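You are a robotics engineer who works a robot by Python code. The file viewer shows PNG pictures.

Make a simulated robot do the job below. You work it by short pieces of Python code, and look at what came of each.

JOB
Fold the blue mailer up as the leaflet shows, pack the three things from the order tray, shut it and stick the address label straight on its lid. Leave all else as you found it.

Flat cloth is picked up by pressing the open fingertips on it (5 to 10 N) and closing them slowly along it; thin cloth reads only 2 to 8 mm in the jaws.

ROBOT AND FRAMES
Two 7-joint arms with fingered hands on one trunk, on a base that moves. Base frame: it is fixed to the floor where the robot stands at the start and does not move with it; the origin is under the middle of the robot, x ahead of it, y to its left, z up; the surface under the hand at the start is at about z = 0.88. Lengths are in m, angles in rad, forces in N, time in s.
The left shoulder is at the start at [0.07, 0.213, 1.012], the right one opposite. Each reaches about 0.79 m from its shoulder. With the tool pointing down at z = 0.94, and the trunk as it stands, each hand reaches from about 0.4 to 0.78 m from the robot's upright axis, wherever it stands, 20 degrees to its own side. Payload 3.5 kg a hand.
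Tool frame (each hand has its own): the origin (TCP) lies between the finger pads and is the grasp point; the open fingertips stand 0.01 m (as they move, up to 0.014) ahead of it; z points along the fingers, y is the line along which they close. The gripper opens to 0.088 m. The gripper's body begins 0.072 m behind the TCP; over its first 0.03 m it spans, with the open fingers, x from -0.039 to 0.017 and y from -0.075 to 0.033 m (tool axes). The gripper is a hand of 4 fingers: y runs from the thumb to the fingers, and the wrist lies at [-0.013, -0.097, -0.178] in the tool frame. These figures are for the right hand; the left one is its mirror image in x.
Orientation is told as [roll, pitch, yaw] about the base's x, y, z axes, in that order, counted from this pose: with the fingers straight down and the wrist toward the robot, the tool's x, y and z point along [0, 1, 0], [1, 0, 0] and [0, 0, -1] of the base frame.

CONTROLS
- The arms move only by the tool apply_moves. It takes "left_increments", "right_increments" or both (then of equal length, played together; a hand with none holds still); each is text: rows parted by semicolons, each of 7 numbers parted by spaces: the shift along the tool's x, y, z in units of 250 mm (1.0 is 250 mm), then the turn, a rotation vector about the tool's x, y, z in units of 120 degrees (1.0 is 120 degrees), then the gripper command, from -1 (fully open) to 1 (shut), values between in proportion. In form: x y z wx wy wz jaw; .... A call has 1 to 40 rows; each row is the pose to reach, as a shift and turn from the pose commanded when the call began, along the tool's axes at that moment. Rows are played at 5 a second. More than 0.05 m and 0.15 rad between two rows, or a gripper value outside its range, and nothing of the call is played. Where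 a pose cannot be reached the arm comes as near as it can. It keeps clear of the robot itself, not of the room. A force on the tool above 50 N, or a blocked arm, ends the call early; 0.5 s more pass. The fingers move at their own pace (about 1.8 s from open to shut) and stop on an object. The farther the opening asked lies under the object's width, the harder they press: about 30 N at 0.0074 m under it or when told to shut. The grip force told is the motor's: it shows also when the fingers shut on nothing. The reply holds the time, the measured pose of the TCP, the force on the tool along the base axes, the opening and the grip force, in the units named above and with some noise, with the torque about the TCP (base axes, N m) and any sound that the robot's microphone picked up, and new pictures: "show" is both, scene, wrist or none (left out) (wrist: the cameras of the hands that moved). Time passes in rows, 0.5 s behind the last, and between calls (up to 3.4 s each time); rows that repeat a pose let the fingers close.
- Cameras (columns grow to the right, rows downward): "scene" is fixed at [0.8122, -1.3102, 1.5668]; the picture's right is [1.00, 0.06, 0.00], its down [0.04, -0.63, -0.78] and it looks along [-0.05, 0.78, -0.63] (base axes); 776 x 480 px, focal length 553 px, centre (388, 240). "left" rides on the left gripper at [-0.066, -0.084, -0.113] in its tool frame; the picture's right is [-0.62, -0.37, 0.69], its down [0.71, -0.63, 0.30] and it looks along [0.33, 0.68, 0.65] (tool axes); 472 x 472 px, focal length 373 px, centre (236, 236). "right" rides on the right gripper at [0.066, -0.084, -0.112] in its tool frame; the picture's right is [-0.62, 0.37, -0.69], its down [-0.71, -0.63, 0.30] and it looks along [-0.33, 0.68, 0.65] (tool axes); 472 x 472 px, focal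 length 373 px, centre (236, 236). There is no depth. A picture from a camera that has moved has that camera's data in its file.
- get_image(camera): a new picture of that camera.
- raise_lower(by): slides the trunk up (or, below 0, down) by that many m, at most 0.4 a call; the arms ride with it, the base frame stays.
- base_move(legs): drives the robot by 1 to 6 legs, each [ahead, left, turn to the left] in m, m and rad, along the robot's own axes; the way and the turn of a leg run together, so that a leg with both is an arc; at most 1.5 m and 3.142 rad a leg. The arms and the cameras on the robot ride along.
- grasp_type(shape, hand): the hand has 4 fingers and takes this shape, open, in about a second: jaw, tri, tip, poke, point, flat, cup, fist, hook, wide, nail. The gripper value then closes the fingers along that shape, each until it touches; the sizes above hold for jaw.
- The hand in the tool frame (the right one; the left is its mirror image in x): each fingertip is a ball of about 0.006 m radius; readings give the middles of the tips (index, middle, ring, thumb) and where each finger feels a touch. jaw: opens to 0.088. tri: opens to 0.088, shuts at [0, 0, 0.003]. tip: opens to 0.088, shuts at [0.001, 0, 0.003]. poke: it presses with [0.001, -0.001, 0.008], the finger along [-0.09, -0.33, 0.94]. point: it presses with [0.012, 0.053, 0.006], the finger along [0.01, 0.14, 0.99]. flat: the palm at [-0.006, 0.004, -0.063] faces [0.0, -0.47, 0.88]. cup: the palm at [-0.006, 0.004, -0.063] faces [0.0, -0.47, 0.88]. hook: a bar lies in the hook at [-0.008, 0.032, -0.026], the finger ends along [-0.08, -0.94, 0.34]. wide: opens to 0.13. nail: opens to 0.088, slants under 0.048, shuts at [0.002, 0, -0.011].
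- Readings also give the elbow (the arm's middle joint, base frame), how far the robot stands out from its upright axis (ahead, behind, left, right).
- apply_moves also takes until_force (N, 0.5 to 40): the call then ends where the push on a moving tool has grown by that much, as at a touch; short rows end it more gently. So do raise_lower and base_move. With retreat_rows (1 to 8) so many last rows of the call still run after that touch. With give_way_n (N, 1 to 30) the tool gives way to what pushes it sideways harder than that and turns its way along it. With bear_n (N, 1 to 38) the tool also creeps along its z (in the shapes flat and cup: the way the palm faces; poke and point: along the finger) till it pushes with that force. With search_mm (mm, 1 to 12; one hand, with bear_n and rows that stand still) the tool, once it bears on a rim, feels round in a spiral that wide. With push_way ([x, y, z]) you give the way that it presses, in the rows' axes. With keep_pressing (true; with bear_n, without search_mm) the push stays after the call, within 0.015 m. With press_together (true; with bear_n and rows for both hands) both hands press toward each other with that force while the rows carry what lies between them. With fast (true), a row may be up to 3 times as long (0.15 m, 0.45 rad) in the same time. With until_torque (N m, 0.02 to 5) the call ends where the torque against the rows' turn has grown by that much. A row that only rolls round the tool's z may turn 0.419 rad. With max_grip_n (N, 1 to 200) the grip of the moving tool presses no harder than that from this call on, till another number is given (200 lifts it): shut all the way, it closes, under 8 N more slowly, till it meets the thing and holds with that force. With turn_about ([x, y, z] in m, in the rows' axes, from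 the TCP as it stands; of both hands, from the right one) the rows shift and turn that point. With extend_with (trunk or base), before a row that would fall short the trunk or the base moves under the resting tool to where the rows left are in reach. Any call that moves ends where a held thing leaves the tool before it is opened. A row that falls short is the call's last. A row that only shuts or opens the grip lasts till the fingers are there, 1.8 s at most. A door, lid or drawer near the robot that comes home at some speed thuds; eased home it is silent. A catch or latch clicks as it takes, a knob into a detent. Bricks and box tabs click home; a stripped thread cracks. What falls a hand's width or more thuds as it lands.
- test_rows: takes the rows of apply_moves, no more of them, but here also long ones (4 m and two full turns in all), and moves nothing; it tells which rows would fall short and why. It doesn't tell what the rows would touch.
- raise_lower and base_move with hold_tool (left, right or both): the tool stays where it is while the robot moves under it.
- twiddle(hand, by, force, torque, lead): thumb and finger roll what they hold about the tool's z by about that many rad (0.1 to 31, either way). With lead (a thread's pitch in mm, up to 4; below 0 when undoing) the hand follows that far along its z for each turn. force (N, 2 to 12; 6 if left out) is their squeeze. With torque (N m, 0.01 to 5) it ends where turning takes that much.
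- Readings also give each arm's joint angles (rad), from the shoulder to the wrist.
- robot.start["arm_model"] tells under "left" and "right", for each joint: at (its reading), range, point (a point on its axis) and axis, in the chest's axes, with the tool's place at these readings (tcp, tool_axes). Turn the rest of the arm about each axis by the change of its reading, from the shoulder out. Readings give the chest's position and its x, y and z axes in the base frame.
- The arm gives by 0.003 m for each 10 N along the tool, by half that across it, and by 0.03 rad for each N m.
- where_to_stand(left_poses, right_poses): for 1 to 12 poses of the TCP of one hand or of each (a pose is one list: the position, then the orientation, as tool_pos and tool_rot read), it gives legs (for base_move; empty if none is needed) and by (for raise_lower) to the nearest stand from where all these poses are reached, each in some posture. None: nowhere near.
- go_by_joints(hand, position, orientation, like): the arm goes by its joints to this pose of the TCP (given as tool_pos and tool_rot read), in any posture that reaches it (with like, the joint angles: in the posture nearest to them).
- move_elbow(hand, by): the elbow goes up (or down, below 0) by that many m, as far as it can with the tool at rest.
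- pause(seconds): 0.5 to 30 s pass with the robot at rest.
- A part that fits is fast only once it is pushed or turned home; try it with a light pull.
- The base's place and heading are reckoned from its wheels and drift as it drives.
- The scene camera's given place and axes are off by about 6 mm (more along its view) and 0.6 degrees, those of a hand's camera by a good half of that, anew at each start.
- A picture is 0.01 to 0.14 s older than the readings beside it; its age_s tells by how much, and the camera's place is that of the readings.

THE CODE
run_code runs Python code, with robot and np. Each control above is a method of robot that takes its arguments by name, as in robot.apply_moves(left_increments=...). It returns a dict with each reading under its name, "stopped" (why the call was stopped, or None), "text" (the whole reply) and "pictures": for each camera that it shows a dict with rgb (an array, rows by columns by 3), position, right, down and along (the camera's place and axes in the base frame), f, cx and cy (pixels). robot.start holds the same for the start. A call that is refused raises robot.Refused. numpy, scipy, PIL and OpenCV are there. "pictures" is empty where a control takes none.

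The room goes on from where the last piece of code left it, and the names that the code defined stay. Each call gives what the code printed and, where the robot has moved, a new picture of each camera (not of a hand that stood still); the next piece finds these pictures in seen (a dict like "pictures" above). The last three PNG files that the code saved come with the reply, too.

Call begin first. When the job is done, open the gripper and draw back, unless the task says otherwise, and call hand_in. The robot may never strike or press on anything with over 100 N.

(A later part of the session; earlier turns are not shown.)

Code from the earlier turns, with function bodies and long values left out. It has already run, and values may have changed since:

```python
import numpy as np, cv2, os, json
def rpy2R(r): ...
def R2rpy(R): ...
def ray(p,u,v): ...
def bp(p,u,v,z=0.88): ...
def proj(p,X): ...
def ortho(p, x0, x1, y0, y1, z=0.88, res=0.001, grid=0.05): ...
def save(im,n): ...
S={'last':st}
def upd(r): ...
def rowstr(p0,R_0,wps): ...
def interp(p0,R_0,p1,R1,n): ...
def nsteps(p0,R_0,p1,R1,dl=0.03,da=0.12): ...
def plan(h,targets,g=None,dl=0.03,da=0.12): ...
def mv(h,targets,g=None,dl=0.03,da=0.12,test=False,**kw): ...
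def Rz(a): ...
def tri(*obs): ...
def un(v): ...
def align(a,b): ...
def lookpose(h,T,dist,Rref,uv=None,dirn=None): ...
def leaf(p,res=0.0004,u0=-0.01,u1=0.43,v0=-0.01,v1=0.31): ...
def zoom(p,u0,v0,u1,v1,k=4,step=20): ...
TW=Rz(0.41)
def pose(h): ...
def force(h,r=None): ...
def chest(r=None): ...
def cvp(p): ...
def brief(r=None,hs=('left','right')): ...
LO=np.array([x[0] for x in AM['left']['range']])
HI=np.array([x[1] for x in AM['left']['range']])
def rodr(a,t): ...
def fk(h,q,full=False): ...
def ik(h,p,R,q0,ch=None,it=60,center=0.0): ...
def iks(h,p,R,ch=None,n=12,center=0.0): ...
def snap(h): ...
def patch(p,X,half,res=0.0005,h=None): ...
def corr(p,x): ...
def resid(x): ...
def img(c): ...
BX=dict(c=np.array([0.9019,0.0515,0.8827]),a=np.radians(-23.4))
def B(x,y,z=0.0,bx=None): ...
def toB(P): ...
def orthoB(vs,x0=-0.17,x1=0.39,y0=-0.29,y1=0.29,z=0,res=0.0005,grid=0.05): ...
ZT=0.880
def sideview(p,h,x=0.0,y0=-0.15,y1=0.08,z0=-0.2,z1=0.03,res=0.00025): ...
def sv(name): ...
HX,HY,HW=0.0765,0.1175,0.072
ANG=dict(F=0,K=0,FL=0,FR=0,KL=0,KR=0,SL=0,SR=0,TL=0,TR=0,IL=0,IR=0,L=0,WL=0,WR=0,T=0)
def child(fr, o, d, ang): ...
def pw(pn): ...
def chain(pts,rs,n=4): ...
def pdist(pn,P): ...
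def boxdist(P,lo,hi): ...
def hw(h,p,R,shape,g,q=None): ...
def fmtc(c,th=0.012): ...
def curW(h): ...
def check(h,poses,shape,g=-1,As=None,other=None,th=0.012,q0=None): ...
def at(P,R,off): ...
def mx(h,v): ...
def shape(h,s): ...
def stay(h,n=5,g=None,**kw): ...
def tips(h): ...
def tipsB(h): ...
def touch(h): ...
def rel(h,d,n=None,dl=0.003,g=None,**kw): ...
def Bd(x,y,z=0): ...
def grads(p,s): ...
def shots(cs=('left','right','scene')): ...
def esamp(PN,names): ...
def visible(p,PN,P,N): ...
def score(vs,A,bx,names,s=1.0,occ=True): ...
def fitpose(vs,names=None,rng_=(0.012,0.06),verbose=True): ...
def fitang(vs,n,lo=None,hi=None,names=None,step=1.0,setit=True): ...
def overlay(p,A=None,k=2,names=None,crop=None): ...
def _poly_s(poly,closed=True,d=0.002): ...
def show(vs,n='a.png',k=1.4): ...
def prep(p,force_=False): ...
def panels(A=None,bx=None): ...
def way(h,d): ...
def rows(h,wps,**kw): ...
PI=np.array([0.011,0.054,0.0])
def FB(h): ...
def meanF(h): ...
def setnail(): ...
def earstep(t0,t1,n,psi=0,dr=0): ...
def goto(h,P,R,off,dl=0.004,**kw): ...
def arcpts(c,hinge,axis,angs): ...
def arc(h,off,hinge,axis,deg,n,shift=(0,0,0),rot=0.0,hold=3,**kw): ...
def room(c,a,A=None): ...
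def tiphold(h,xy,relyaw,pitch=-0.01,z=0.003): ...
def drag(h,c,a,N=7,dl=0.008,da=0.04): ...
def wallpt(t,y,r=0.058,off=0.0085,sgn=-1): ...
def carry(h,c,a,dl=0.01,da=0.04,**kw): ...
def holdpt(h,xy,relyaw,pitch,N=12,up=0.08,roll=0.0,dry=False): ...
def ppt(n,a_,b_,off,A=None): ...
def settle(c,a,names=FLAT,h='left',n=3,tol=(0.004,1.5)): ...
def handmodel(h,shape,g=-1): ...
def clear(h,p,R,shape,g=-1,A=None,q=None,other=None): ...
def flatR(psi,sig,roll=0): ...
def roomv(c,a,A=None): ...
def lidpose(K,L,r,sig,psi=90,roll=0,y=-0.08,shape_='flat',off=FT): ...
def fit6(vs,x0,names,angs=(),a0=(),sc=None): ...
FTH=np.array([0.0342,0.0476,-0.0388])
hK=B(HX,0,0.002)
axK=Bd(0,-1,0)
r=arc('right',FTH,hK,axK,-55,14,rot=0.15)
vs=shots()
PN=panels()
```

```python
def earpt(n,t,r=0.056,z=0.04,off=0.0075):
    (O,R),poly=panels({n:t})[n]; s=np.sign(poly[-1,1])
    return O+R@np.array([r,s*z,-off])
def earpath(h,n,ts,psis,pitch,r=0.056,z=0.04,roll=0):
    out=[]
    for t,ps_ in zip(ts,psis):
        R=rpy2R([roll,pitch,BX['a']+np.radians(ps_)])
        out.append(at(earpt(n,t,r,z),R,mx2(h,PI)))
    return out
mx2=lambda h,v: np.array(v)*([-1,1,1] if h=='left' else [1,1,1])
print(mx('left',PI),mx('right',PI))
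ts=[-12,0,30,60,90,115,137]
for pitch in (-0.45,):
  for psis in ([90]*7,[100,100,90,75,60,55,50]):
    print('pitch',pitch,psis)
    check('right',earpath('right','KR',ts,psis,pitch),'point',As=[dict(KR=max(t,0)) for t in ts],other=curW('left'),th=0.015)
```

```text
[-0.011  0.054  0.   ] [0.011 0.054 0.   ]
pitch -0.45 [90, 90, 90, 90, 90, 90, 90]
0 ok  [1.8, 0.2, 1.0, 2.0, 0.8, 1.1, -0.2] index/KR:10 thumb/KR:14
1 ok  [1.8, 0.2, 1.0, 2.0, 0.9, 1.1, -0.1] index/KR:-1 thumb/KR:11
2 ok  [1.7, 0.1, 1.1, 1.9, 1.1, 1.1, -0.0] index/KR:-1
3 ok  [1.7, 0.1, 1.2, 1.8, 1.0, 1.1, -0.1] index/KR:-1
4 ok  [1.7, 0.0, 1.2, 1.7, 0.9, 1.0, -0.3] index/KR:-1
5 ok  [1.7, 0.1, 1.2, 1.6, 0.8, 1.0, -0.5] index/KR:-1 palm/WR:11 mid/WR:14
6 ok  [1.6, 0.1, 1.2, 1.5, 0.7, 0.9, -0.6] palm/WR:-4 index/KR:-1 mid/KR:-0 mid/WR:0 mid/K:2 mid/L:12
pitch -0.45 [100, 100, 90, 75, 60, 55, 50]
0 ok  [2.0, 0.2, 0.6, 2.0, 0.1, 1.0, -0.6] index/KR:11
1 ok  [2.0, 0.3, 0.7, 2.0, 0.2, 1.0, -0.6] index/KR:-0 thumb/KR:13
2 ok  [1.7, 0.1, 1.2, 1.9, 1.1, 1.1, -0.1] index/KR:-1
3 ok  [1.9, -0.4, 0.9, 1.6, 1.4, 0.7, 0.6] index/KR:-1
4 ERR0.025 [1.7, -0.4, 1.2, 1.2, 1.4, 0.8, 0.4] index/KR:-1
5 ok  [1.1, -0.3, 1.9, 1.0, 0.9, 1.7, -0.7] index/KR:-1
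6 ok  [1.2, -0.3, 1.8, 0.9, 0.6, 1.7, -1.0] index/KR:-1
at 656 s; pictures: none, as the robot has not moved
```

```python
psis=[95,95,90,88,85,80,76]
P=earpath('right','KR',ts,psis,-0.45)
check('right',P,'point',As=[dict(KR=max(t,0)) for t in ts],other=curW('left'),th=0.018)
pre=(P[0][0]+Bd(0.035,-0.02,0.05),P[0][1])
p,R=pose('right'); mid=(p+Bd(0.02,-0.02,0.02),R)
print(np.round(p,3),np.round(pre[0],3))
seq=[mid]+interp(*mid,*pre,4)
check('right',seq,'flat',th=0.02); check('right',[pre],'point',th=0.03)
```

```text
0 ok  [1.9, 0.2, 0.8, 2.0, 0.4, 1.0, -0.4] index/KR:11 thumb/KR:16
1 ok  [1.9, 0.2, 0.9, 2.0, 0.5, 1.1, -0.4] index/KR:-1 thumb/KR:12
2 ok  [1.7, 0.1, 1.2, 1.9, 1.1, 1.1, -0.1] index/KR:-1
3 ok  [1.7, 0.0, 1.2, 1.8, 1.2, 1.1, -0.0] index/KR:-1
4 ok  [1.6, -0.0, 1.2, 1.6, 1.1, 1.0, -0.1] index/KR:-1
5 ok  [1.6, -0.1, 1.3, 1.4, 1.2, 1.1, -0.2] index/KR:-1
6 ok  [1.5, -0.1, 1.4, 1.3, 1.1, 1.1, -0.3] index/KR:-1 mid/KR:12 palm/WR:12 mid/K:13 mid/WR:15
[ 0.78  -0.021  0.933] [ 0.656 -0.029  0.948]
0 ok  [2.0, 0.1, 0.7, 1.8, 0.6, 1.1, -0.6] 
1 ok  [2.0, 0.2, 0.8, 1.9, 0.5, 1.1, -0.6] 
2 ok  [2.0, 0.3, 0.8, 2.0, 0.6, 1.1, -0.6] 
3 ok  [2.0, 0.4, 0.9, 2.1, 0.6, 1.0, -0.6] 
4 ok  [2.0, 0.5, 1.0, 2.2, 0.6, 1.0, -0.5] 
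0 ok  [2.1, 0.4, 0.8, 2.2, 0.5, 1.0, -0.4]
at 656 s; pictures: none, as the robot has not moved
```

```python
r=mv('right',[mid,pre],dl=0.02,da=0.1); shape('right','point')
r=mv('right',[P[0]],dl=0.012); brief(r); print(tipsB('right'))
vs=shots(); show(vs)
```

```text
t=661.1 stop=None
 L p=[0.8108, 0.1896, 0.8846] rpy=[0.008, -0.04, -1.117] F=[-1.1, 2.9, 16.6] gap=0.0001 gf=0.1 q=[1.73, 0.31, 0.49, 0.76, -0.2, -0.83, -1.23]
 R p=[0.6697, 0.0103, 0.8967] rpy=[-0.005, -0.451, 0.31] F=[-0.7, -0.2, -0.2] gap=0.0807 gf=0.1 q=[2.0, 0.13, 0.7, 2.04, 0.46, 1.01, -0.25]
  > left_touch: [[-0.0144, 0.0558, 0.0051], -, -, -]
[[ 0.0961 -0.1692  0.0397]
 [ 0.1224 -0.2411  0.0579]
 [ 0.1362 -0.244   0.0613]
 [ 0.0956 -0.2045  0.0472]]
at 661 s; pictures: scene, right, left, a.png
```

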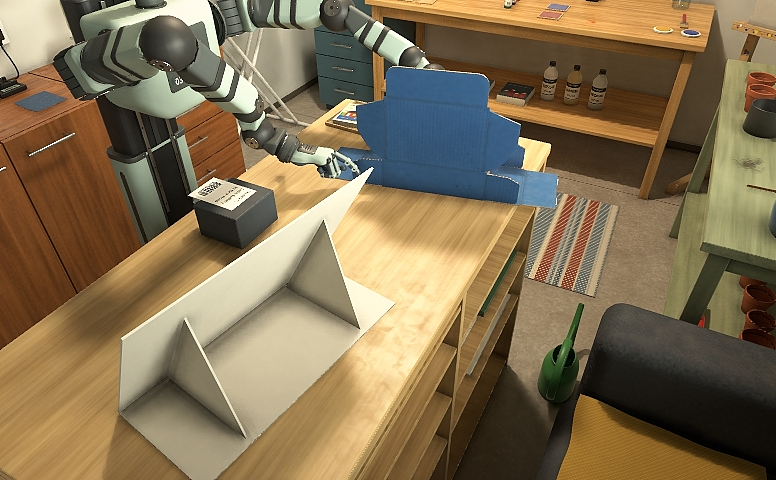

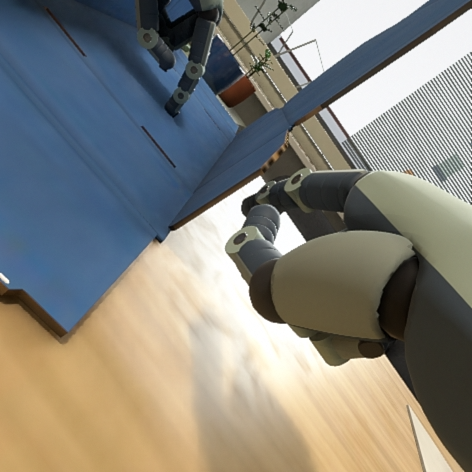

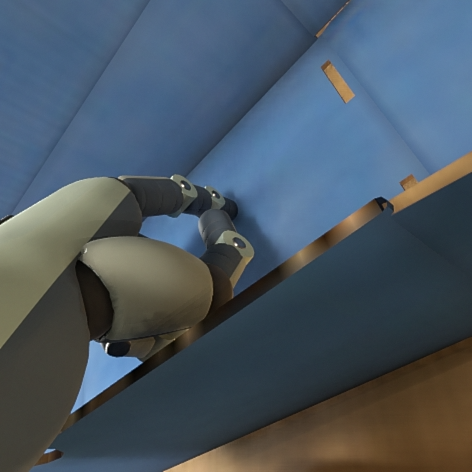

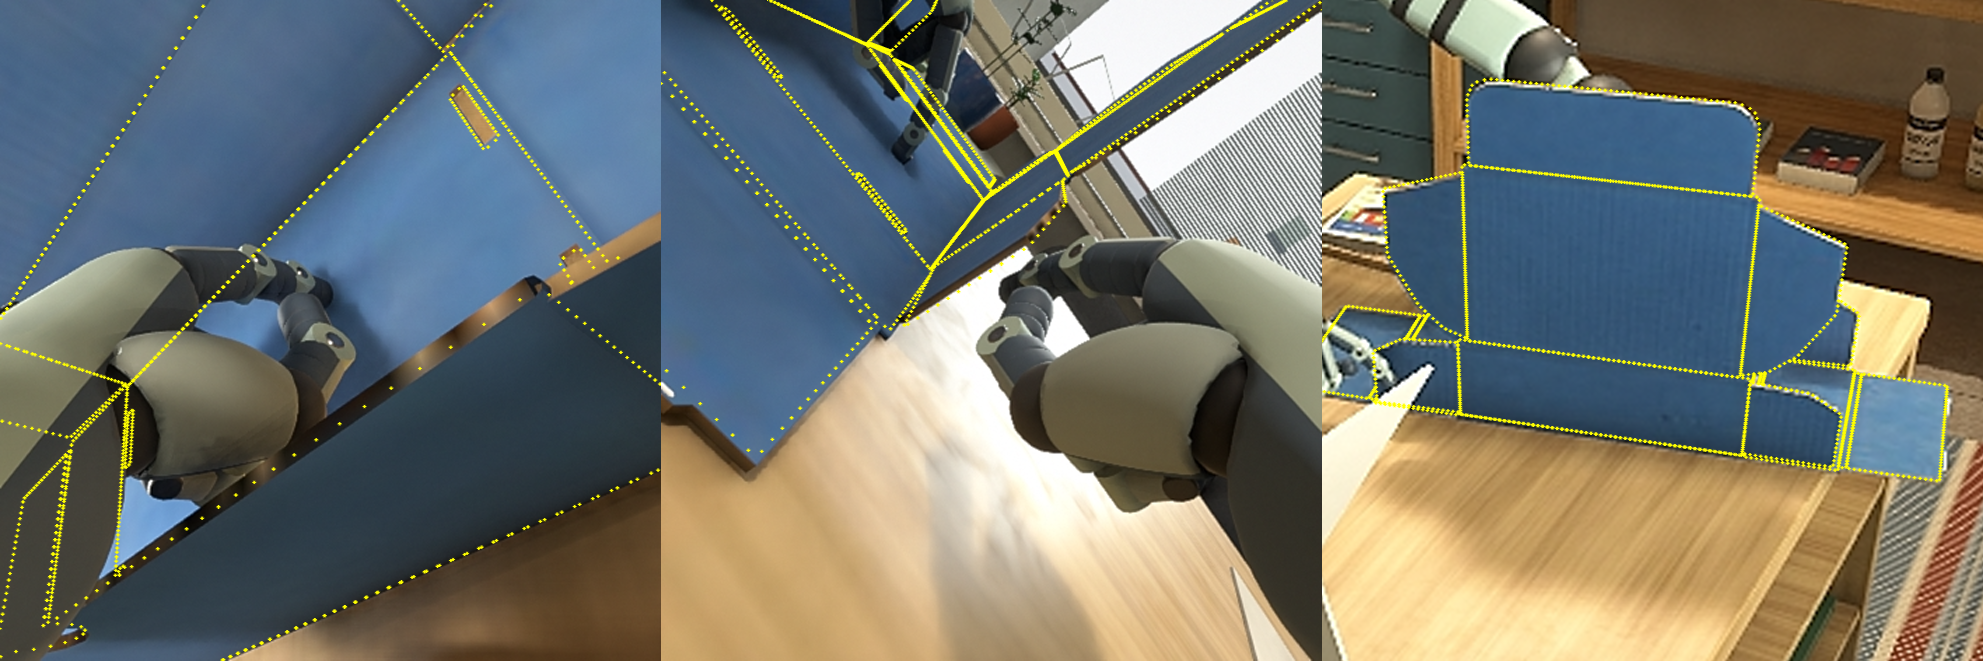

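```python
def earsweep(h,n,t0,t1,psi0,psi1,pitch=-0.45,r=0.056,z=0.04,step=7,roll=0,**kw):
    k=int(np.ceil(abs(t1-t0)/step)); T=np.linspace(t0,t1,k+1)[1:]; Ps=np.linspace(psi0,psi1,k+1)[1:]
    w=earpath(h,n,T,Ps,pitch,r,z,roll); return rows(h,w+[w[-1]]*3,**kw)
r=earsweep('right','KR',-12,90,95,85); brief(r); print(tipsB('right')[0],FB('right'))
vs=shots(); ANG['KR']=90; fitang(vs,'KR',70,110); show(vs)
```

```text
t=664.9 stop=None
 L p=[0.8107, 0.1897, 0.8844] rpy=[0.005, -0.043, -1.117] F=[-0.2, 1.9, 17.7] gap=0.0001 gf=0.0 q=[1.72, 0.31, 0.5, 0.76, -0.2, -0.82, -1.23]
 R p=[0.6918, 0.1006, 0.9019] rpy=[-0.002, -0.448, 0.137] F=[-0.9, -0.4, 0.3] gap=0.0807 gf=0.1 q=[1.79, -0.13, 1.06, 1.63, 1.11, 0.91, 0.09]
  > left_mean force: [0.16, 1.57, 17.38]
  > left_touch: [[-0.0145, 0.057, 0.0037], -, -, -]
  > right_mean force: [-0.64, -0.32, 0.01]
  > right_touch: [[0.0145, 0.0574, 0.0038], -, -, -]
[ 0.0213 -0.1264  0.045 ] [ 0.2 -1.   0.3]
KR=86.5 (38/17);
at 665 s; pictures: scene, right, a.png
```

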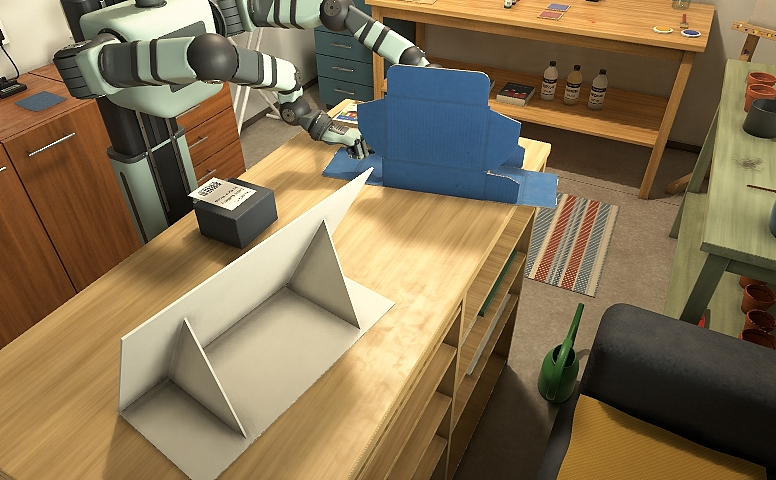

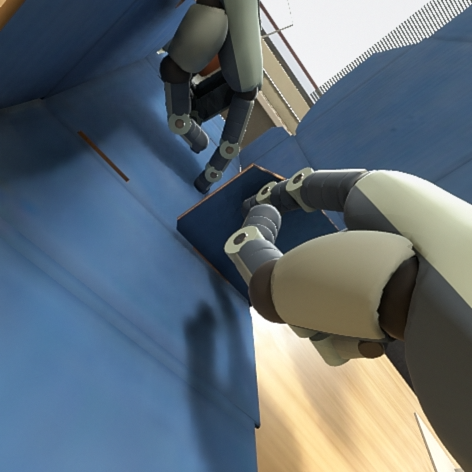

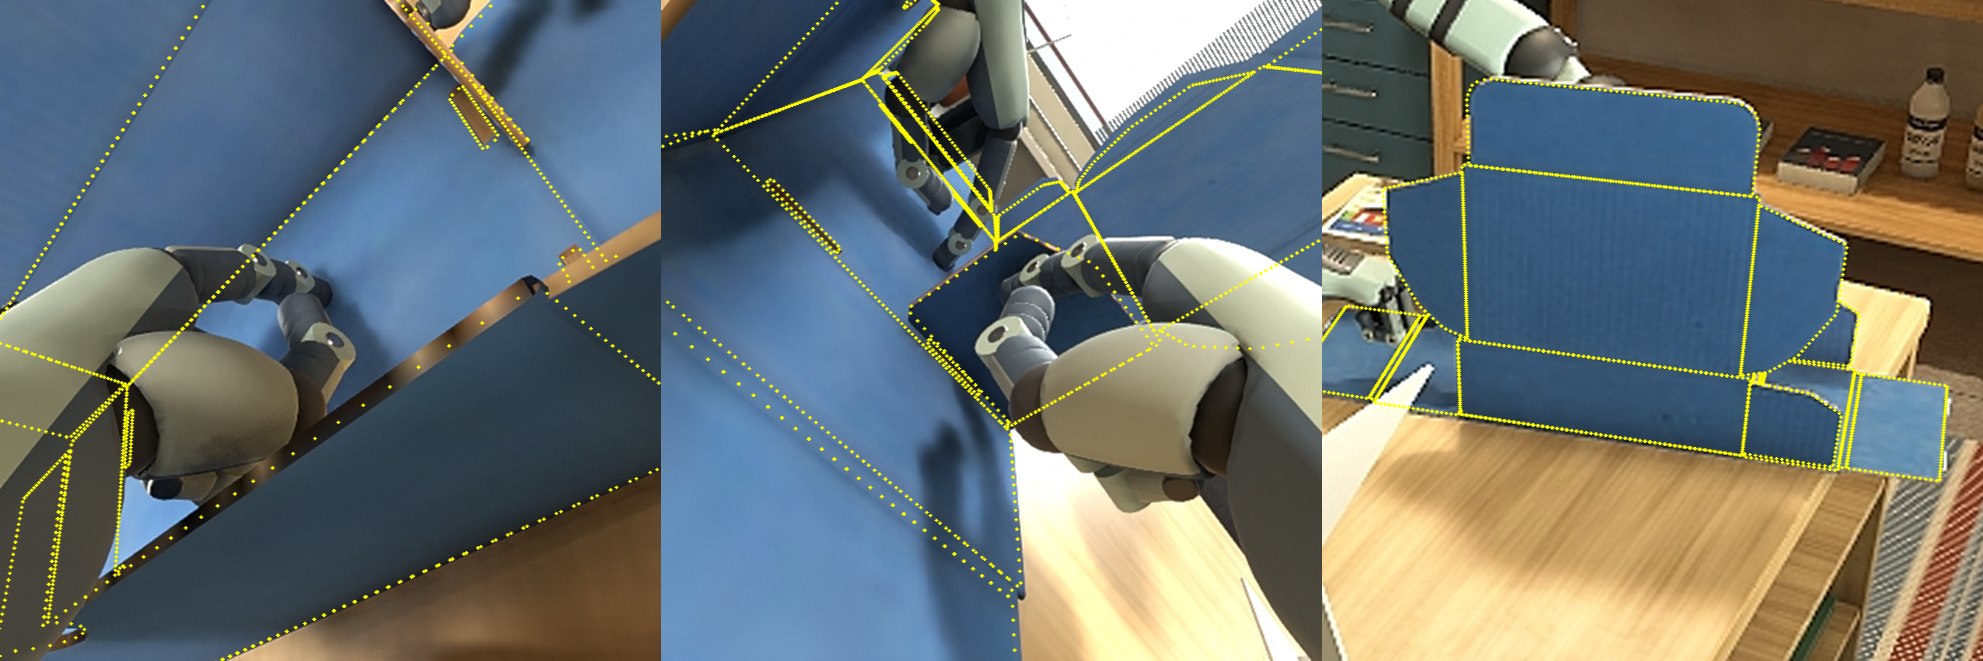

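```python
r=earsweep('right','KR',90,140,85,76); brief(r,('right',)); print(tipsB('right')[0],FB('right'))
v1=shots(('left','right')); ANG['KR']=136; fitang(v1,'KR',115,150)
r=earsweep('right','KR',140,68,76,85,step=10); brief(r,('right',))
vs=shots(); ANG['KR']=90; fitang(vs,'KR',70,115); fitang(vs,'K',80,95,['K','KL','L','T','WL']); show(vs)
```

```text
t=667.5 stop=None
 R p=[0.7391, 0.1027, 0.9017] rpy=[-0.001, -0.453, -0.032] F=[-1.4, 0.2, 0.8] gap=0.0000 gf=0.2 q=[1.73, -0.24, 1.06, 1.31, 1.13, 0.82, 0.06]
  > left_mean force: [0.58, 1.97, 17.44]
  > left_touch: [[-0.0146, 0.0571, 0.0037], -, -, -]
  > right_mean force: [-0.86, 0.73, 0.18]
  > right_touch: [[0.0082, 0.0594, 0.004], -, -, -]
[ 0.037  -0.0781  0.0452] [-0.5 -1.3  0.8]
KR=143.5 (33/19); t=669.8 stop=None
 R p=[0.6742, 0.0886, 0.9014] rpy=[0.003, -0.457, 0.12] F=[0.2, -0.0, 0.4] gap=0.0804 gf=0.0 q=[1.76, -0.12, 1.09, 1.71, 1.25, 0.96, 0.22]
  > left_mean force: [0.63, 1.83, 17.39]
  > left_touch: [[-0.0143, 0.0562, 0.0043], -, -, -]
  > right_mean force: [0.05, 0.33, -0.05]
KR=92.8 (42/29); K=82.5 (247/200);
at 670 s; pictures: scene, right, a.png
```

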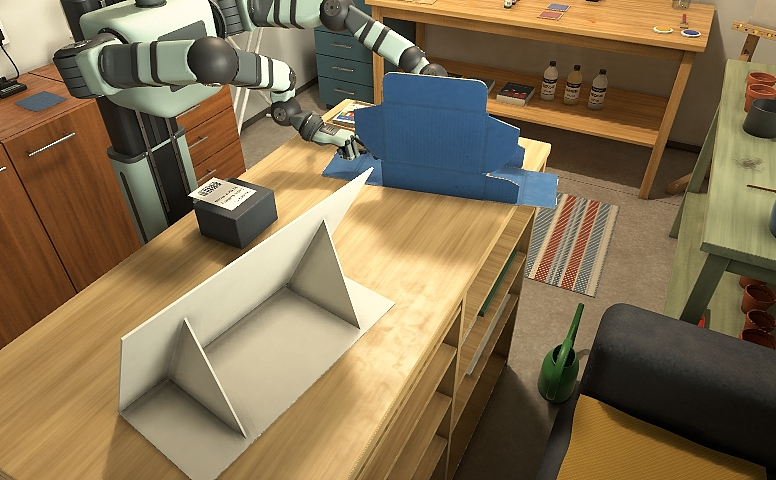

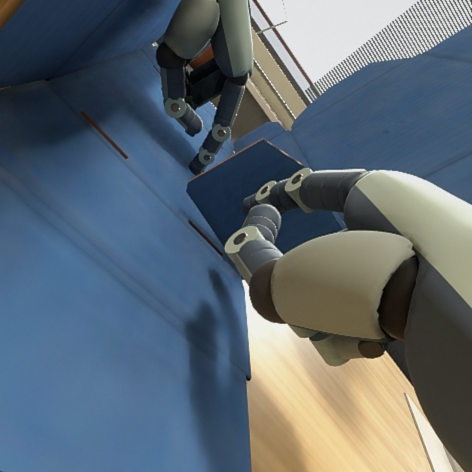

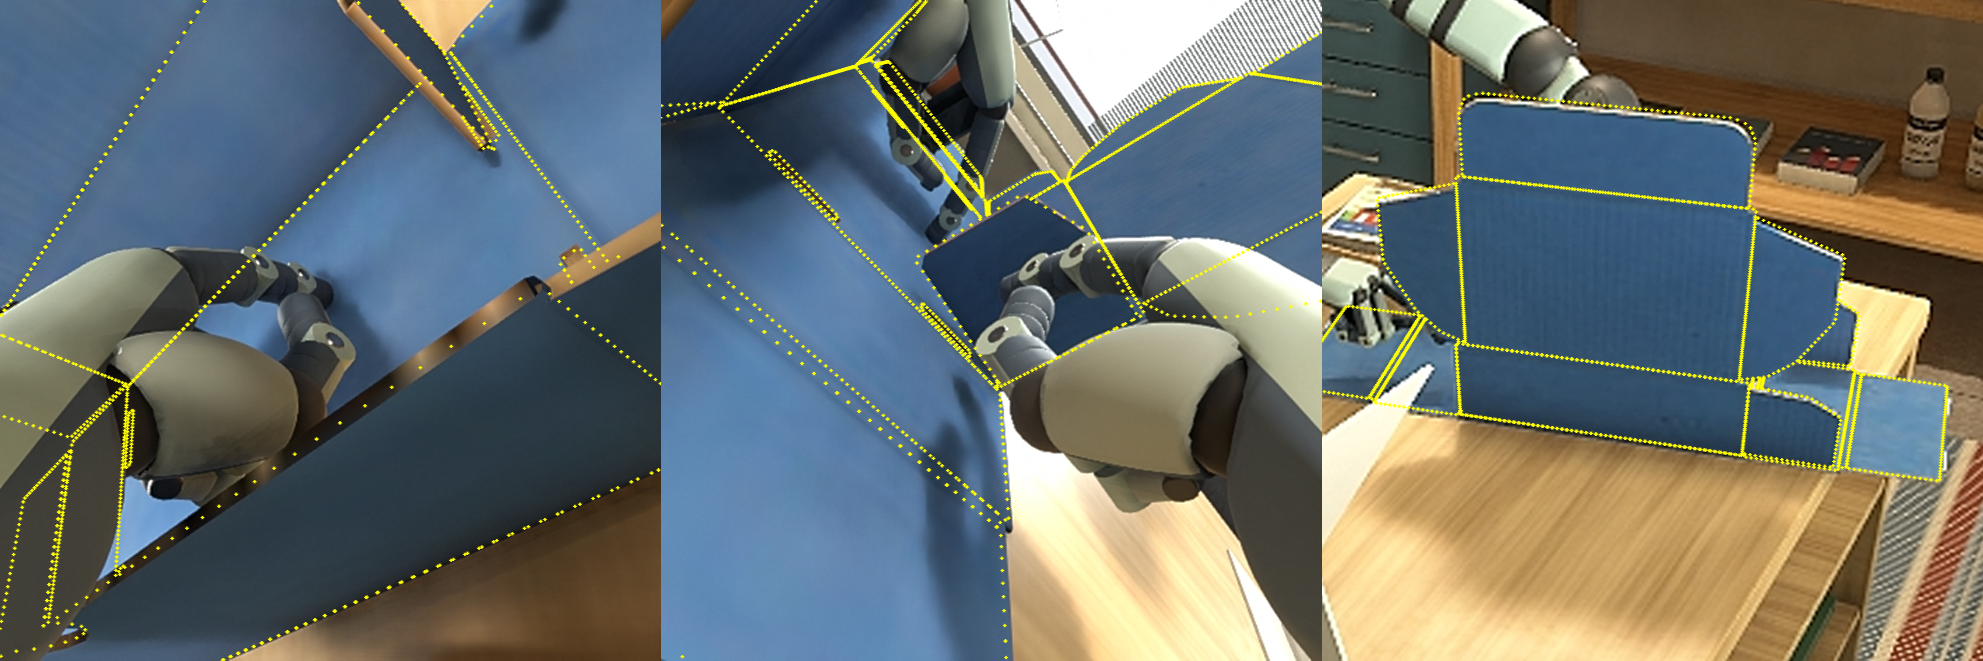

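```python
ts=[-18,0,30,60,90,115,137]
for pitch,z,psis in ((-0.42,0.025,[90,90,90,90,90,90,90]),(-0.42,0.025,[95,95,95,100,105,110,115])):
    print('pitch',pitch,psis)
    check('right',earpath('right','FR',ts,psis,pitch,z=z),'point',As=[dict(FR=max(t,-5)) for t in ts],other=curW('left'),th=0.025)
```

```text
pitch -0.42 [90, 90, 90, 90, 90, 90, 90]
0 ok  [1.4, -0.3, 1.4, 1.4, 1.3, 1.2, -0.2] mid/FR:8 index/FR:10 thumb/FR:17 index/tray:19 index/table:21 thumb/table:22 mid/IR:22
1 ok  [1.2, -0.2, 1.6, 1.5, 1.2, 1.4, -0.5] index/FR:-1 thumb/FR:13 mid/FR:16 index/SR:18 index/table:21 thumb/IR:21 thumb/table:22 mid/IR:22
2 ok  [1.2, -0.0, 1.7, 1.6, 1.0, 1.4, -0.8] index/FR:-1 index/SR:17 thumb/IR:18 mid/FR:20 index/table:21 thumb/FR:21 thumb/table:22 mid/IR:22 thumb/TR:23
3 ok  [1.2, 0.0, 1.6, 1.6, 0.9, 1.3, -0.8] index/FR:-1 index/SR:17 thumb/IR:18 thumb/TR:18 thumb/SR:19 index/table:21 thumb/table:22 mid/IR:23 mid/TR:25
4 ok  [1.3, 0.1, 1.5, 1.6, 0.8, 1.2, -0.8] index/FR:-1 index/SR:17 index/floor:18 thumb/SR:18 index/table:22 thumb/table:22 mid/SR:23 index/KR:23 thumb/TR:23 mid/TR:24 thumb/IR:25
5 ok  [1.4, 0.0, 1.5, 1.5, 0.7, 1.1, -0.9] index/FR:-1 mid/KR:15 index/floor:17 thumb/SR:18 index/table:22 thumb/table:22 mid/SR:23 index/SR:24
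6 ok  [1.4, -0.0, 1.5, 1.3, 0.6, 1.1, -0.9] index/FR:-1 mid/KR:1 index/o.thumb:12 index/floor:17 thumb/SR:18 thumb/floor:20 thumb/FR:20 palm/KR:20 index/table:21 thumb/table:22 mid/SR:23
pitch -0.42 [95, 95, 95, 100, 105, 110, 115]
0 ok  [1.5, -0.3, 1.3, 1.5, 1.1, 1.1, -0.3] mid/FR:7 index/FR:8 thumb/FR:15 index/tray:19 index/table:21 thumb/table:22 mid/IR:22
1 ok  [1.4, -0.1, 1.4, 1.6, 1.1, 1.2, -0.4] index/FR:-2 thumb/FR:12 mid/FR:17 index/SR:18 thumb/IR:20 index/table:21 thumb/table:22 mid/IR:22
2 ok  [1.4, -0.0, 1.5, 1.7, 1.0, 1.2, -0.5] index/FR:-1 index/SR:17 thumb/IR:18 mid/FR:19 thumb/FR:20 index/table:21 thumb/table:22 mid/IR:22 thumb/TR:23
3 ok  [1.5, 0.1, 1.3, 1.7, 0.7, 1.0, -0.7] index/FR:-1 index/SR:17 thumb/TR:18 thumb/IR:18 thumb/SR:19 index/table:21 thumb/table:22 mid/IR:23 mid/TR:23 mid/FR:24 mid/SR:25
4 ok  [1.6, 0.1, 1.1, 1.7, 0.4, 0.9, -0.9] index/FR:-1 index/SR:17 index/floor:18 thumb/SR:18 index/table:22 thumb/table:22 mid/SR:23 index/KR:23 thumb/TR:23
5 ok  [1.6, 0.1, 1.1, 1.6, 0.3, 0.7, -1.0] index/FR:-1 mid/KR:0 index/floor:17 palm/KR:18 thumb/SR:18 index/KR:19 index/table:22 thumb/table:22 thumb/KR:23 mid/SR:23 index/SR:24
6 ok  [1.6, 0.1, 1.1, 1.4, 0.2, 0.5, -1.1] mid/KR:-7 palm/KR:-2 index/FR:-1 index/o.thumb:12 index/floor:17 index/KR:18 thumb/SR:18 thumb/KR:18 thumb/floor:19 index/table:21 thumb/table:22 mid/SR:23 mid/floor:23
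at 670 s; pictures: none, as the robot has not moved
```

```python
P=earpath('right','FR',ts,[93,93,92,90,87,83,80],-0.42,z=0.025)
check('right',P,'point',As=[dict(FR=max(t,-5)) for t in ts],other=curW('left'),th=0.016)
p,R=pose('right'); a1=(p+Bd(0,-0.075,0.02),R); a2=(P[0][0]+Bd(0,-0.04,0.035),P[0][1]); a3=(P[0][0]+Bd(0,-0.035,0.005),P[0][1])
seq=[a1]+interp(*a1,*a2,5)+[a3]
check('right',seq,'point',other=curW('left'),th=0.02)
r=mv('right',[a1,a2,a3,P[0]],dl=0.012); brief(r); print(tipsB('right'))
vs=shots(); fitang(vs,'FR',-15,10); show(vs)
```

```text
0 ok  [1.5, -0.3, 1.4, 1.5, 1.2, 1.1, -0.2] mid/FR:8 index/FR:8 thumb/FR:16
1 ok  [1.4, -0.2, 1.5, 1.5, 1.2, 1.2, -0.4] index/FR:-2 thumb/FR:12
2 ok  [1.3, -0.0, 1.6, 1.6, 1.1, 1.3, -0.6] index/FR:-1
3 ok  [1.3, 0.0, 1.6, 1.6, 1.0, 1.3, -0.7] index/FR:-1
4 ok  [1.3, 0.0, 1.6, 1.5, 0.9, 1.3, -0.8] index/FR:-1
5 ok  [1.3, -0.1, 1.6, 1.4, 0.8, 1.3, -0.8] index/FR:-1
6 ok  [1.3, -0.2, 1.6, 1.2, 0.7, 1.3, -0.9] index/FR:-1 mid/KR:10 index/o.thumb:12 thumb/FR:15
0 ok  [2.0, -0.4, 0.9, 2.0, 1.4, 0.8, 0.9] 
1 ERR0.001 [2.0, -0.4, 1.0, 2.0, 1.4, 0.8, 0.8] 
2 ERR0.002 [2.0, -0.4, 1.1, 1.9, 1.4, 0.8, 0.7] 
3 ERR0.002 [1.9, -0.4, 1.1, 1.8, 1.4, 0.8, 0.6] 
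4 ERR0.003 [1.8, -0.4, 1.2, 1.7, 1.4, 0.9, 0.4] index/FR:17
5 ERR0.003 [1.7, -0.4, 1.3, 1.6, 1.4, 0.9, 0.3] index/FR:19
6 ok  [1.6, -0.4, 1.3, 1.6, 1.4, 1.0, 0.2] index/FR:15
t=672.8 stop=stopped in row 4 (right hand): the arm was blocked (forearm on something outside); the commanded pose is now the measured one
 L p=[0.8099, 0.192, 0.8847] rpy=[0.005, -0.048, -1.118] F=[-1.5, 2.2, 18.4] gap=0.0001 gf=0.1 q=[1.72, 0.31, 0.5, 0.75, -0.2, -0.83, -1.23]
 R p=[0.6527, 0.0833, 0.9163] rpy=[0.005, -0.468, 0.125] F=[0.6, 0.7, 0.7] gap=0.0804 gf=0.1 q=[1.04, 0.26, 1.81, 1.92, 0.56, 1.54, -1.29]
  > left_touch: [[-0.0146, 0.0562, 0.0039], -, -, -]
[[ 0.0295 -0.1694  0.0597]
 [ 0.0429 -0.2441  0.0769]
 [ 0.056  -0.2496  0.0802]
 [ 0.023  -0.2032  0.0672]]
FR=-1.0 (11/7);
at 673 s; hardest press of base, trunk or arm so far: 33 N; pictures: scene, right, a.png
```

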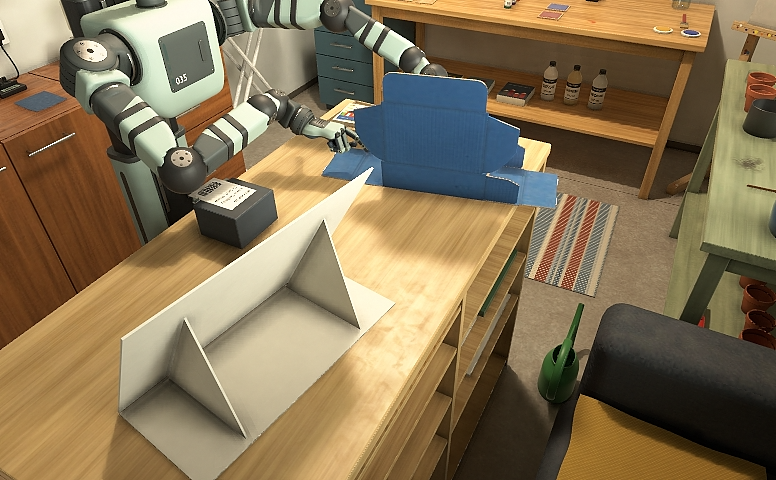

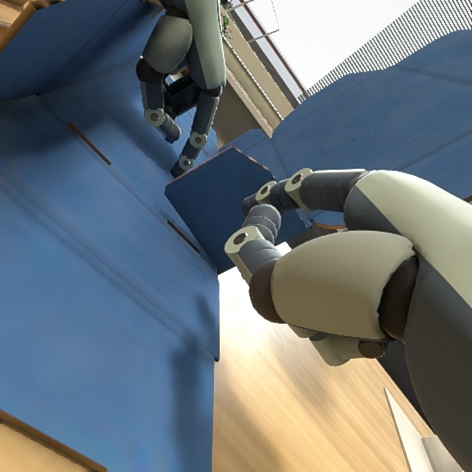

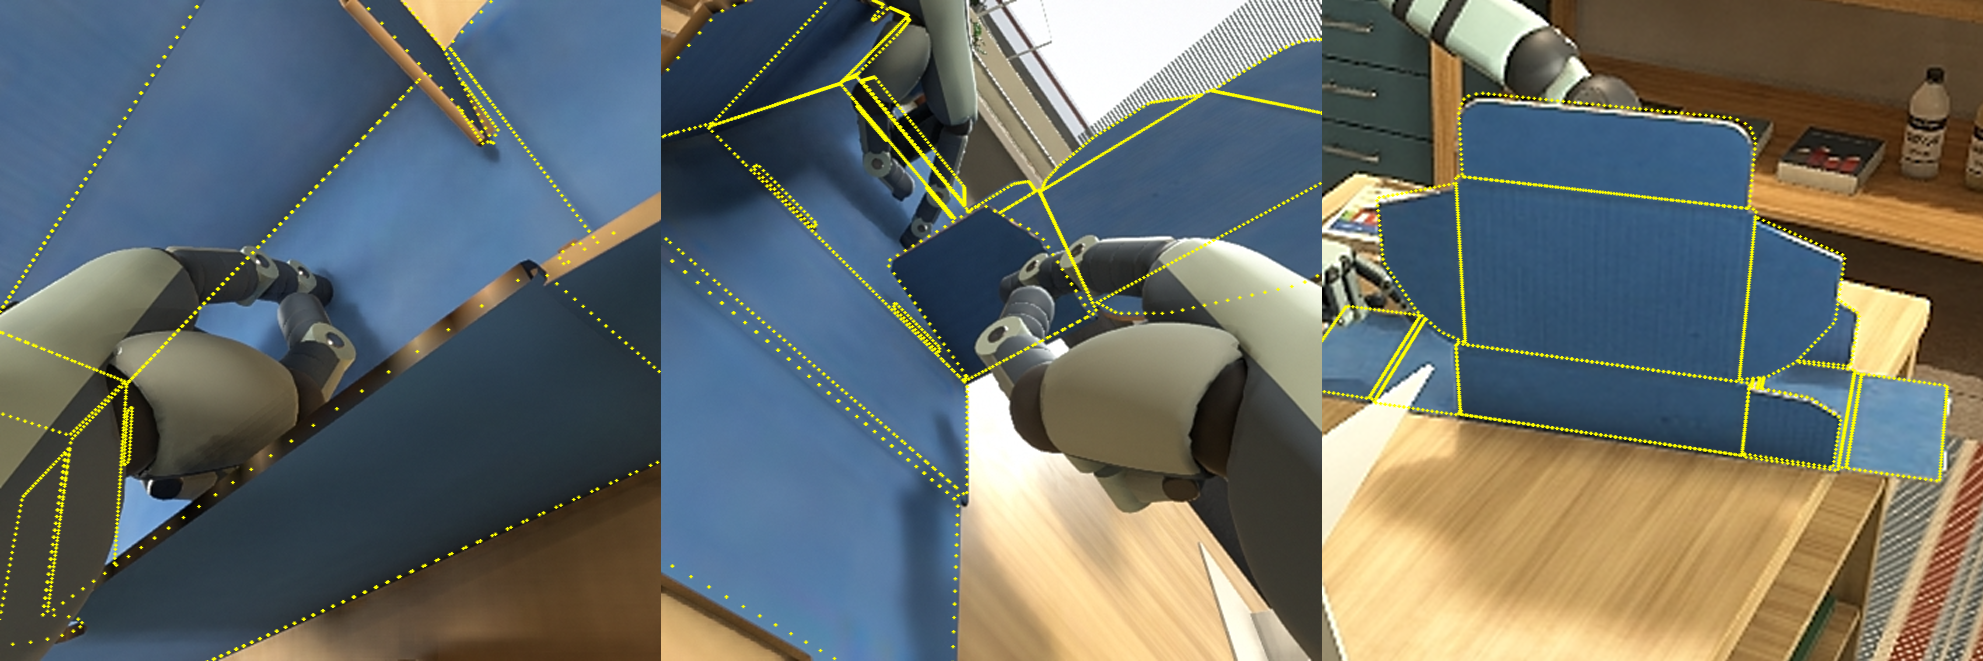

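```python
print(S['last']['text'][:1500])
print('elbow',TW@np.array(S['last']['right_elbow']))
r=upd(robot.move_elbow(hand='right',by=0.10)); brief(r); print('elbow',TW@np.array(r['right_elbow']))
sc=img('scene')
st=robot.start['pictures']['scene']['rgb']
a=cv2.resize(sc['rgb'][150:270,160:310],None,fx=6,fy=6,interpolation=cv2.INTER_CUBIC); b=cv2.resize(st[150:270,160:310],None,fx=6,fy=6,interpolation=cv2.INTER_CUBIC)
save(np.hstack([b,a]),'a.png')
```

```text
clock: 672.8
left_tool_pos: [0.8193, -0.1467, 0.8847]
left_tool_rot: [0.005, -0.048, -1.528]
left_contact_force: [-0.5, 2.6, 18.4]
left_still pressing with: 18
left_moment: [-1.05, 0.19, -0.04]
left_finger_gap: 0.0001
left_gripper_force: 0.1
left_shape: point
left_fingertips: [[-0.012, 0.0532, 0.0001], [0.0084, -0.0056, -0.0487], [0.0215, -0.008, -0.0525], [-0.0149, 0.0245, -0.0228]]
left_touch: [[-0.0146, 0.0562, 0.0039], -, -, -]
left_joint angles: [1.721, 0.307, 0.497, 0.75, -0.204, -0.829, -1.23]
left_elbow: [0.5844, 0.0812, 1.1697]
right_tool_pos: [0.6318, -0.1838, 0.9163]
right_tool_rot: [0.005, -0.468, -0.285]
right_contact_force: [0.8, 0.4, 0.7]
right_moment: [0.02, 0.01, -0.02]
right_finger_gap: 0.0804
right_gripper_force: 0.1
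right_shape: point
right_fingertips: [[0.0119, 0.0514, -0.0002], [-0.008, -0.0062, -0.0487], [-0.0215, -0.0085, -0.0536], [0.0154, 0.0242, -0.0223]]
right_joint angles: [1.037, 0.257, 1.812, 1.925, 0.559, 1.545, -1.293]
right_elbow: [0.3392, -0.4115, 1.0046]
right joints allow a turn about the tool's z of: [0.698, -2.967]
the right forearm leant on something, up to 55 N
trunk travel left (down, up): [-0.714, 0.126]
robot x, y, heading: [0.1463, -0.042, -0.409]
stands out: [0.708, 0.265, 0.359, 0.317]
chest position: [0.1449, -0.0394, 1.1517]
chest axes: [[0.9187, -0.3949, -0.0008], [0.3949, 0.9187, -0.0022], [0.0016, 0.0017, 1.0]]
hardest press of base, trunk or arm so far: 33 N
stops so far: 1
stopped in row 4 (right hand): the arm was blocked
elbow [ 0.47511512 -0.24218693  1.0046    ]
t=674.8 stop=None
 L p=[0.8092, 0.1889, 0.8845] rpy=[0.007, -0.042, -1.118] F=[-0.3, 1.1, 17.1] gap=0.0808 gf=0.1 q=[1.73, 0.31, 0.5, 0.76, -0.2, -0.83, -1.23]
 R p=[0.6515, 0.0824, 0.916] rpy=[0.003, -0.468, 0.125] F=[-0.7, 0.1, 1.1] gap=0.0804 gf=0.1 q=[1.12, 0.27, 1.52, 1.94, -0.39, 1.55, -1.96]
  > left_touch: [[-0.0139, 0.056, 0.0037], -, -, -]
elbow [ 0.48186132 -0.24416149  1.0234    ]
at 675 s; hardest press of base, trunk or arm so far: 33 N; pictures: scene, left, a.png
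```

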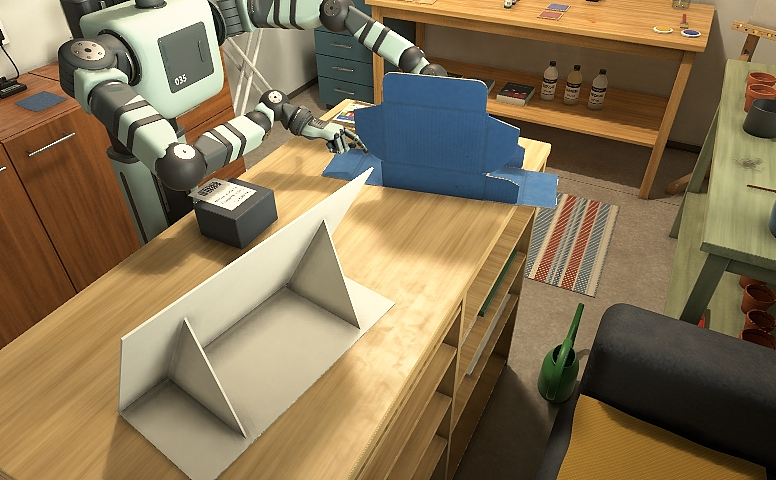

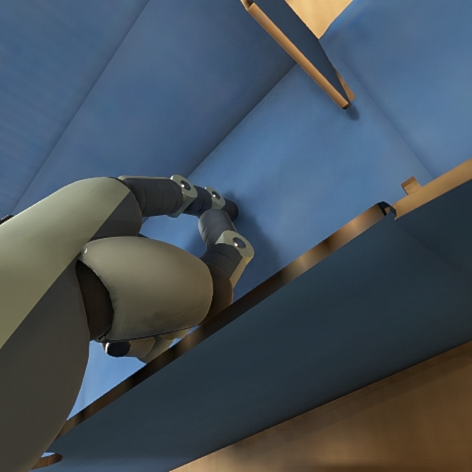

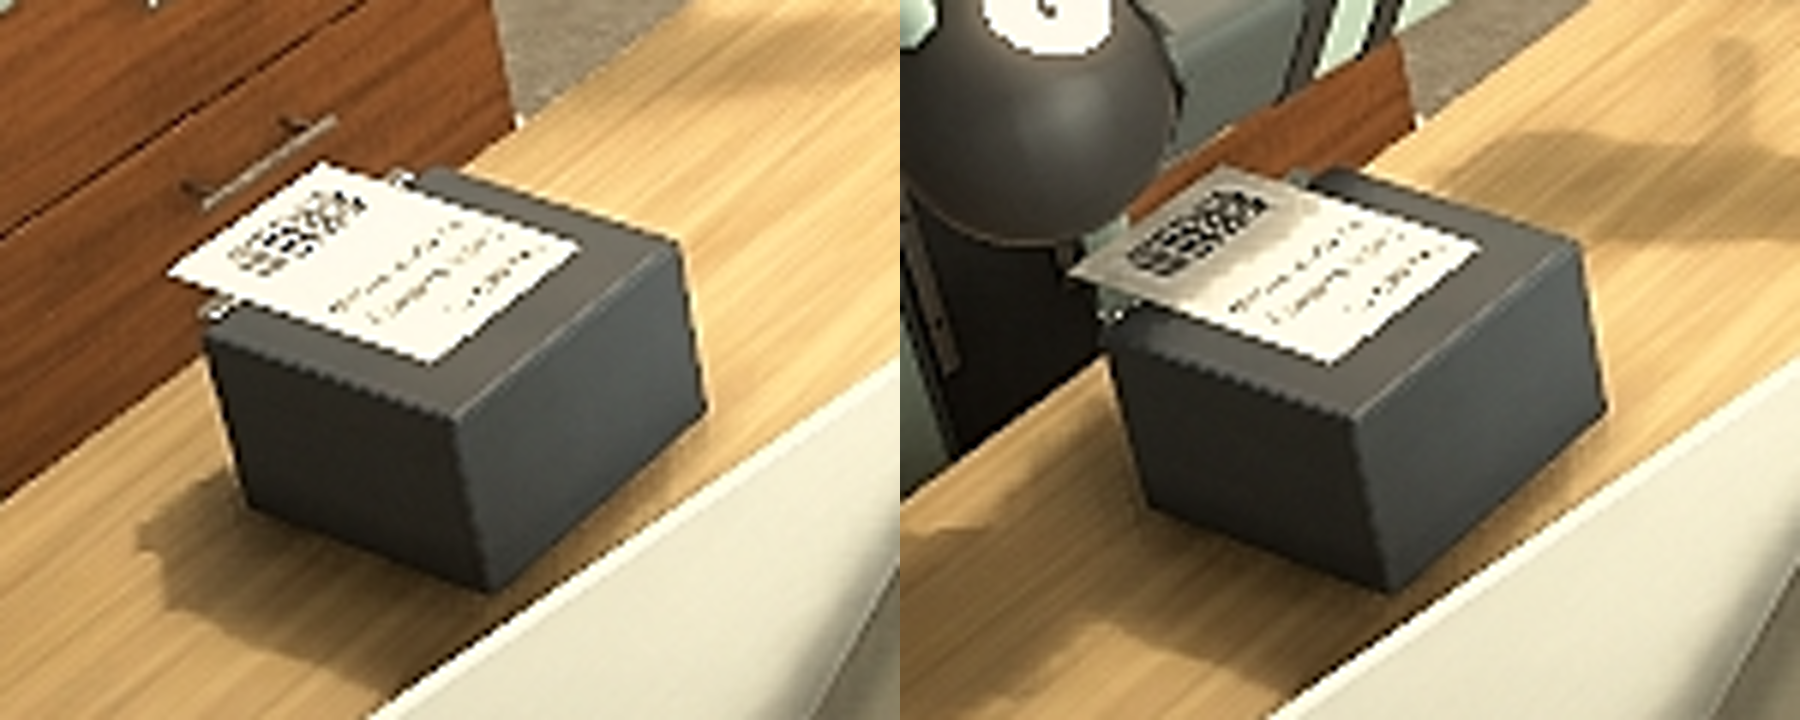

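```python
r=upd(robot.raise_lower(by=0.10)); brief(r); print('elbow',TW@np.array(r['right_elbow']))
print(np.round(LO,2),np.round(HI,2))
for j in robot.start['arm_model']['right']['joints'] if 'joints' in robot.start['arm_model']['right'] else [robot.start['arm_model']['right']]: print(j)
```

```text
t=676.6 stop=None
 L p=[0.808, 0.1921, 0.9705] rpy=[0.001, -0.001, -1.117] F=[-0.4, 0.1, 0.0] gap=0.0001 gf=0.1 q=[1.73, 0.29, 0.46, 0.77, -0.2, -0.82, -1.22]
 R p=[0.6534, 0.0804, 1.0145] rpy=[0.006, -0.466, 0.123] F=[0.4, -0.2, -0.1] gap=0.0804 gf=0.0 q=[1.13, 0.28, 1.51, 1.94, -0.38, 1.55, -1.94]
elbow [ 0.48117526 -0.24609522  1.1247    ]
[-1.15 -0.4  -2.57  0.03 -1.47 -2.01 -3.  ] [2.97 2.57 2.57 2.51 1.47 2.01 3.  ]
{'at': [2.96287, -0.05166, -1.28299, 1.59767, -1.30638, -0.73723, 0.03473], 'range': [[-1.15192, 2.96706], [-0.40143, 2.56563], [-2.56563, 2.56563], [0.03491, 2.51327], [-1.46608, 1.46608], [-2.00713, 2.00713], [-3.00197, 3.00197]], 'point': [[0.0679, -0.1441, 0.0005], [0.0679, -0.2116, 0.0006], [0.0834, -0.2069, 0.0876], [0.128, -0.2236, 0.2907], [0.1961, -0.4353, 0.3133], [0.2671, -0.4336, 0.3], [0.3004, -0.4337, 0.2561]], 'axis': [[0.0, -1.0, 0.0013], [0.9844, -0.0002, -0.1758], [0.1756, 0.053, 0.983], [0.9414, 0.2832, -0.1834], [-0.1832, -0.0272, -0.9827], [0.0274, -0.9994, 0.0225], [0.6044, -0.0014, -0.7967]], 'slides': [False, False, False, False, False, False, False], 'tcp': [0.3646, -0.4213, 0.1224], 'tool_axes': [[0.0002, 1.0, -0.0016], [1.0, -0.0002, 0.0032], [0.0032, -0.0016, -1.0]]}
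at 677 s; hardest press of base, trunk or arm so far: 33 N; pictures: scene, right, left
```

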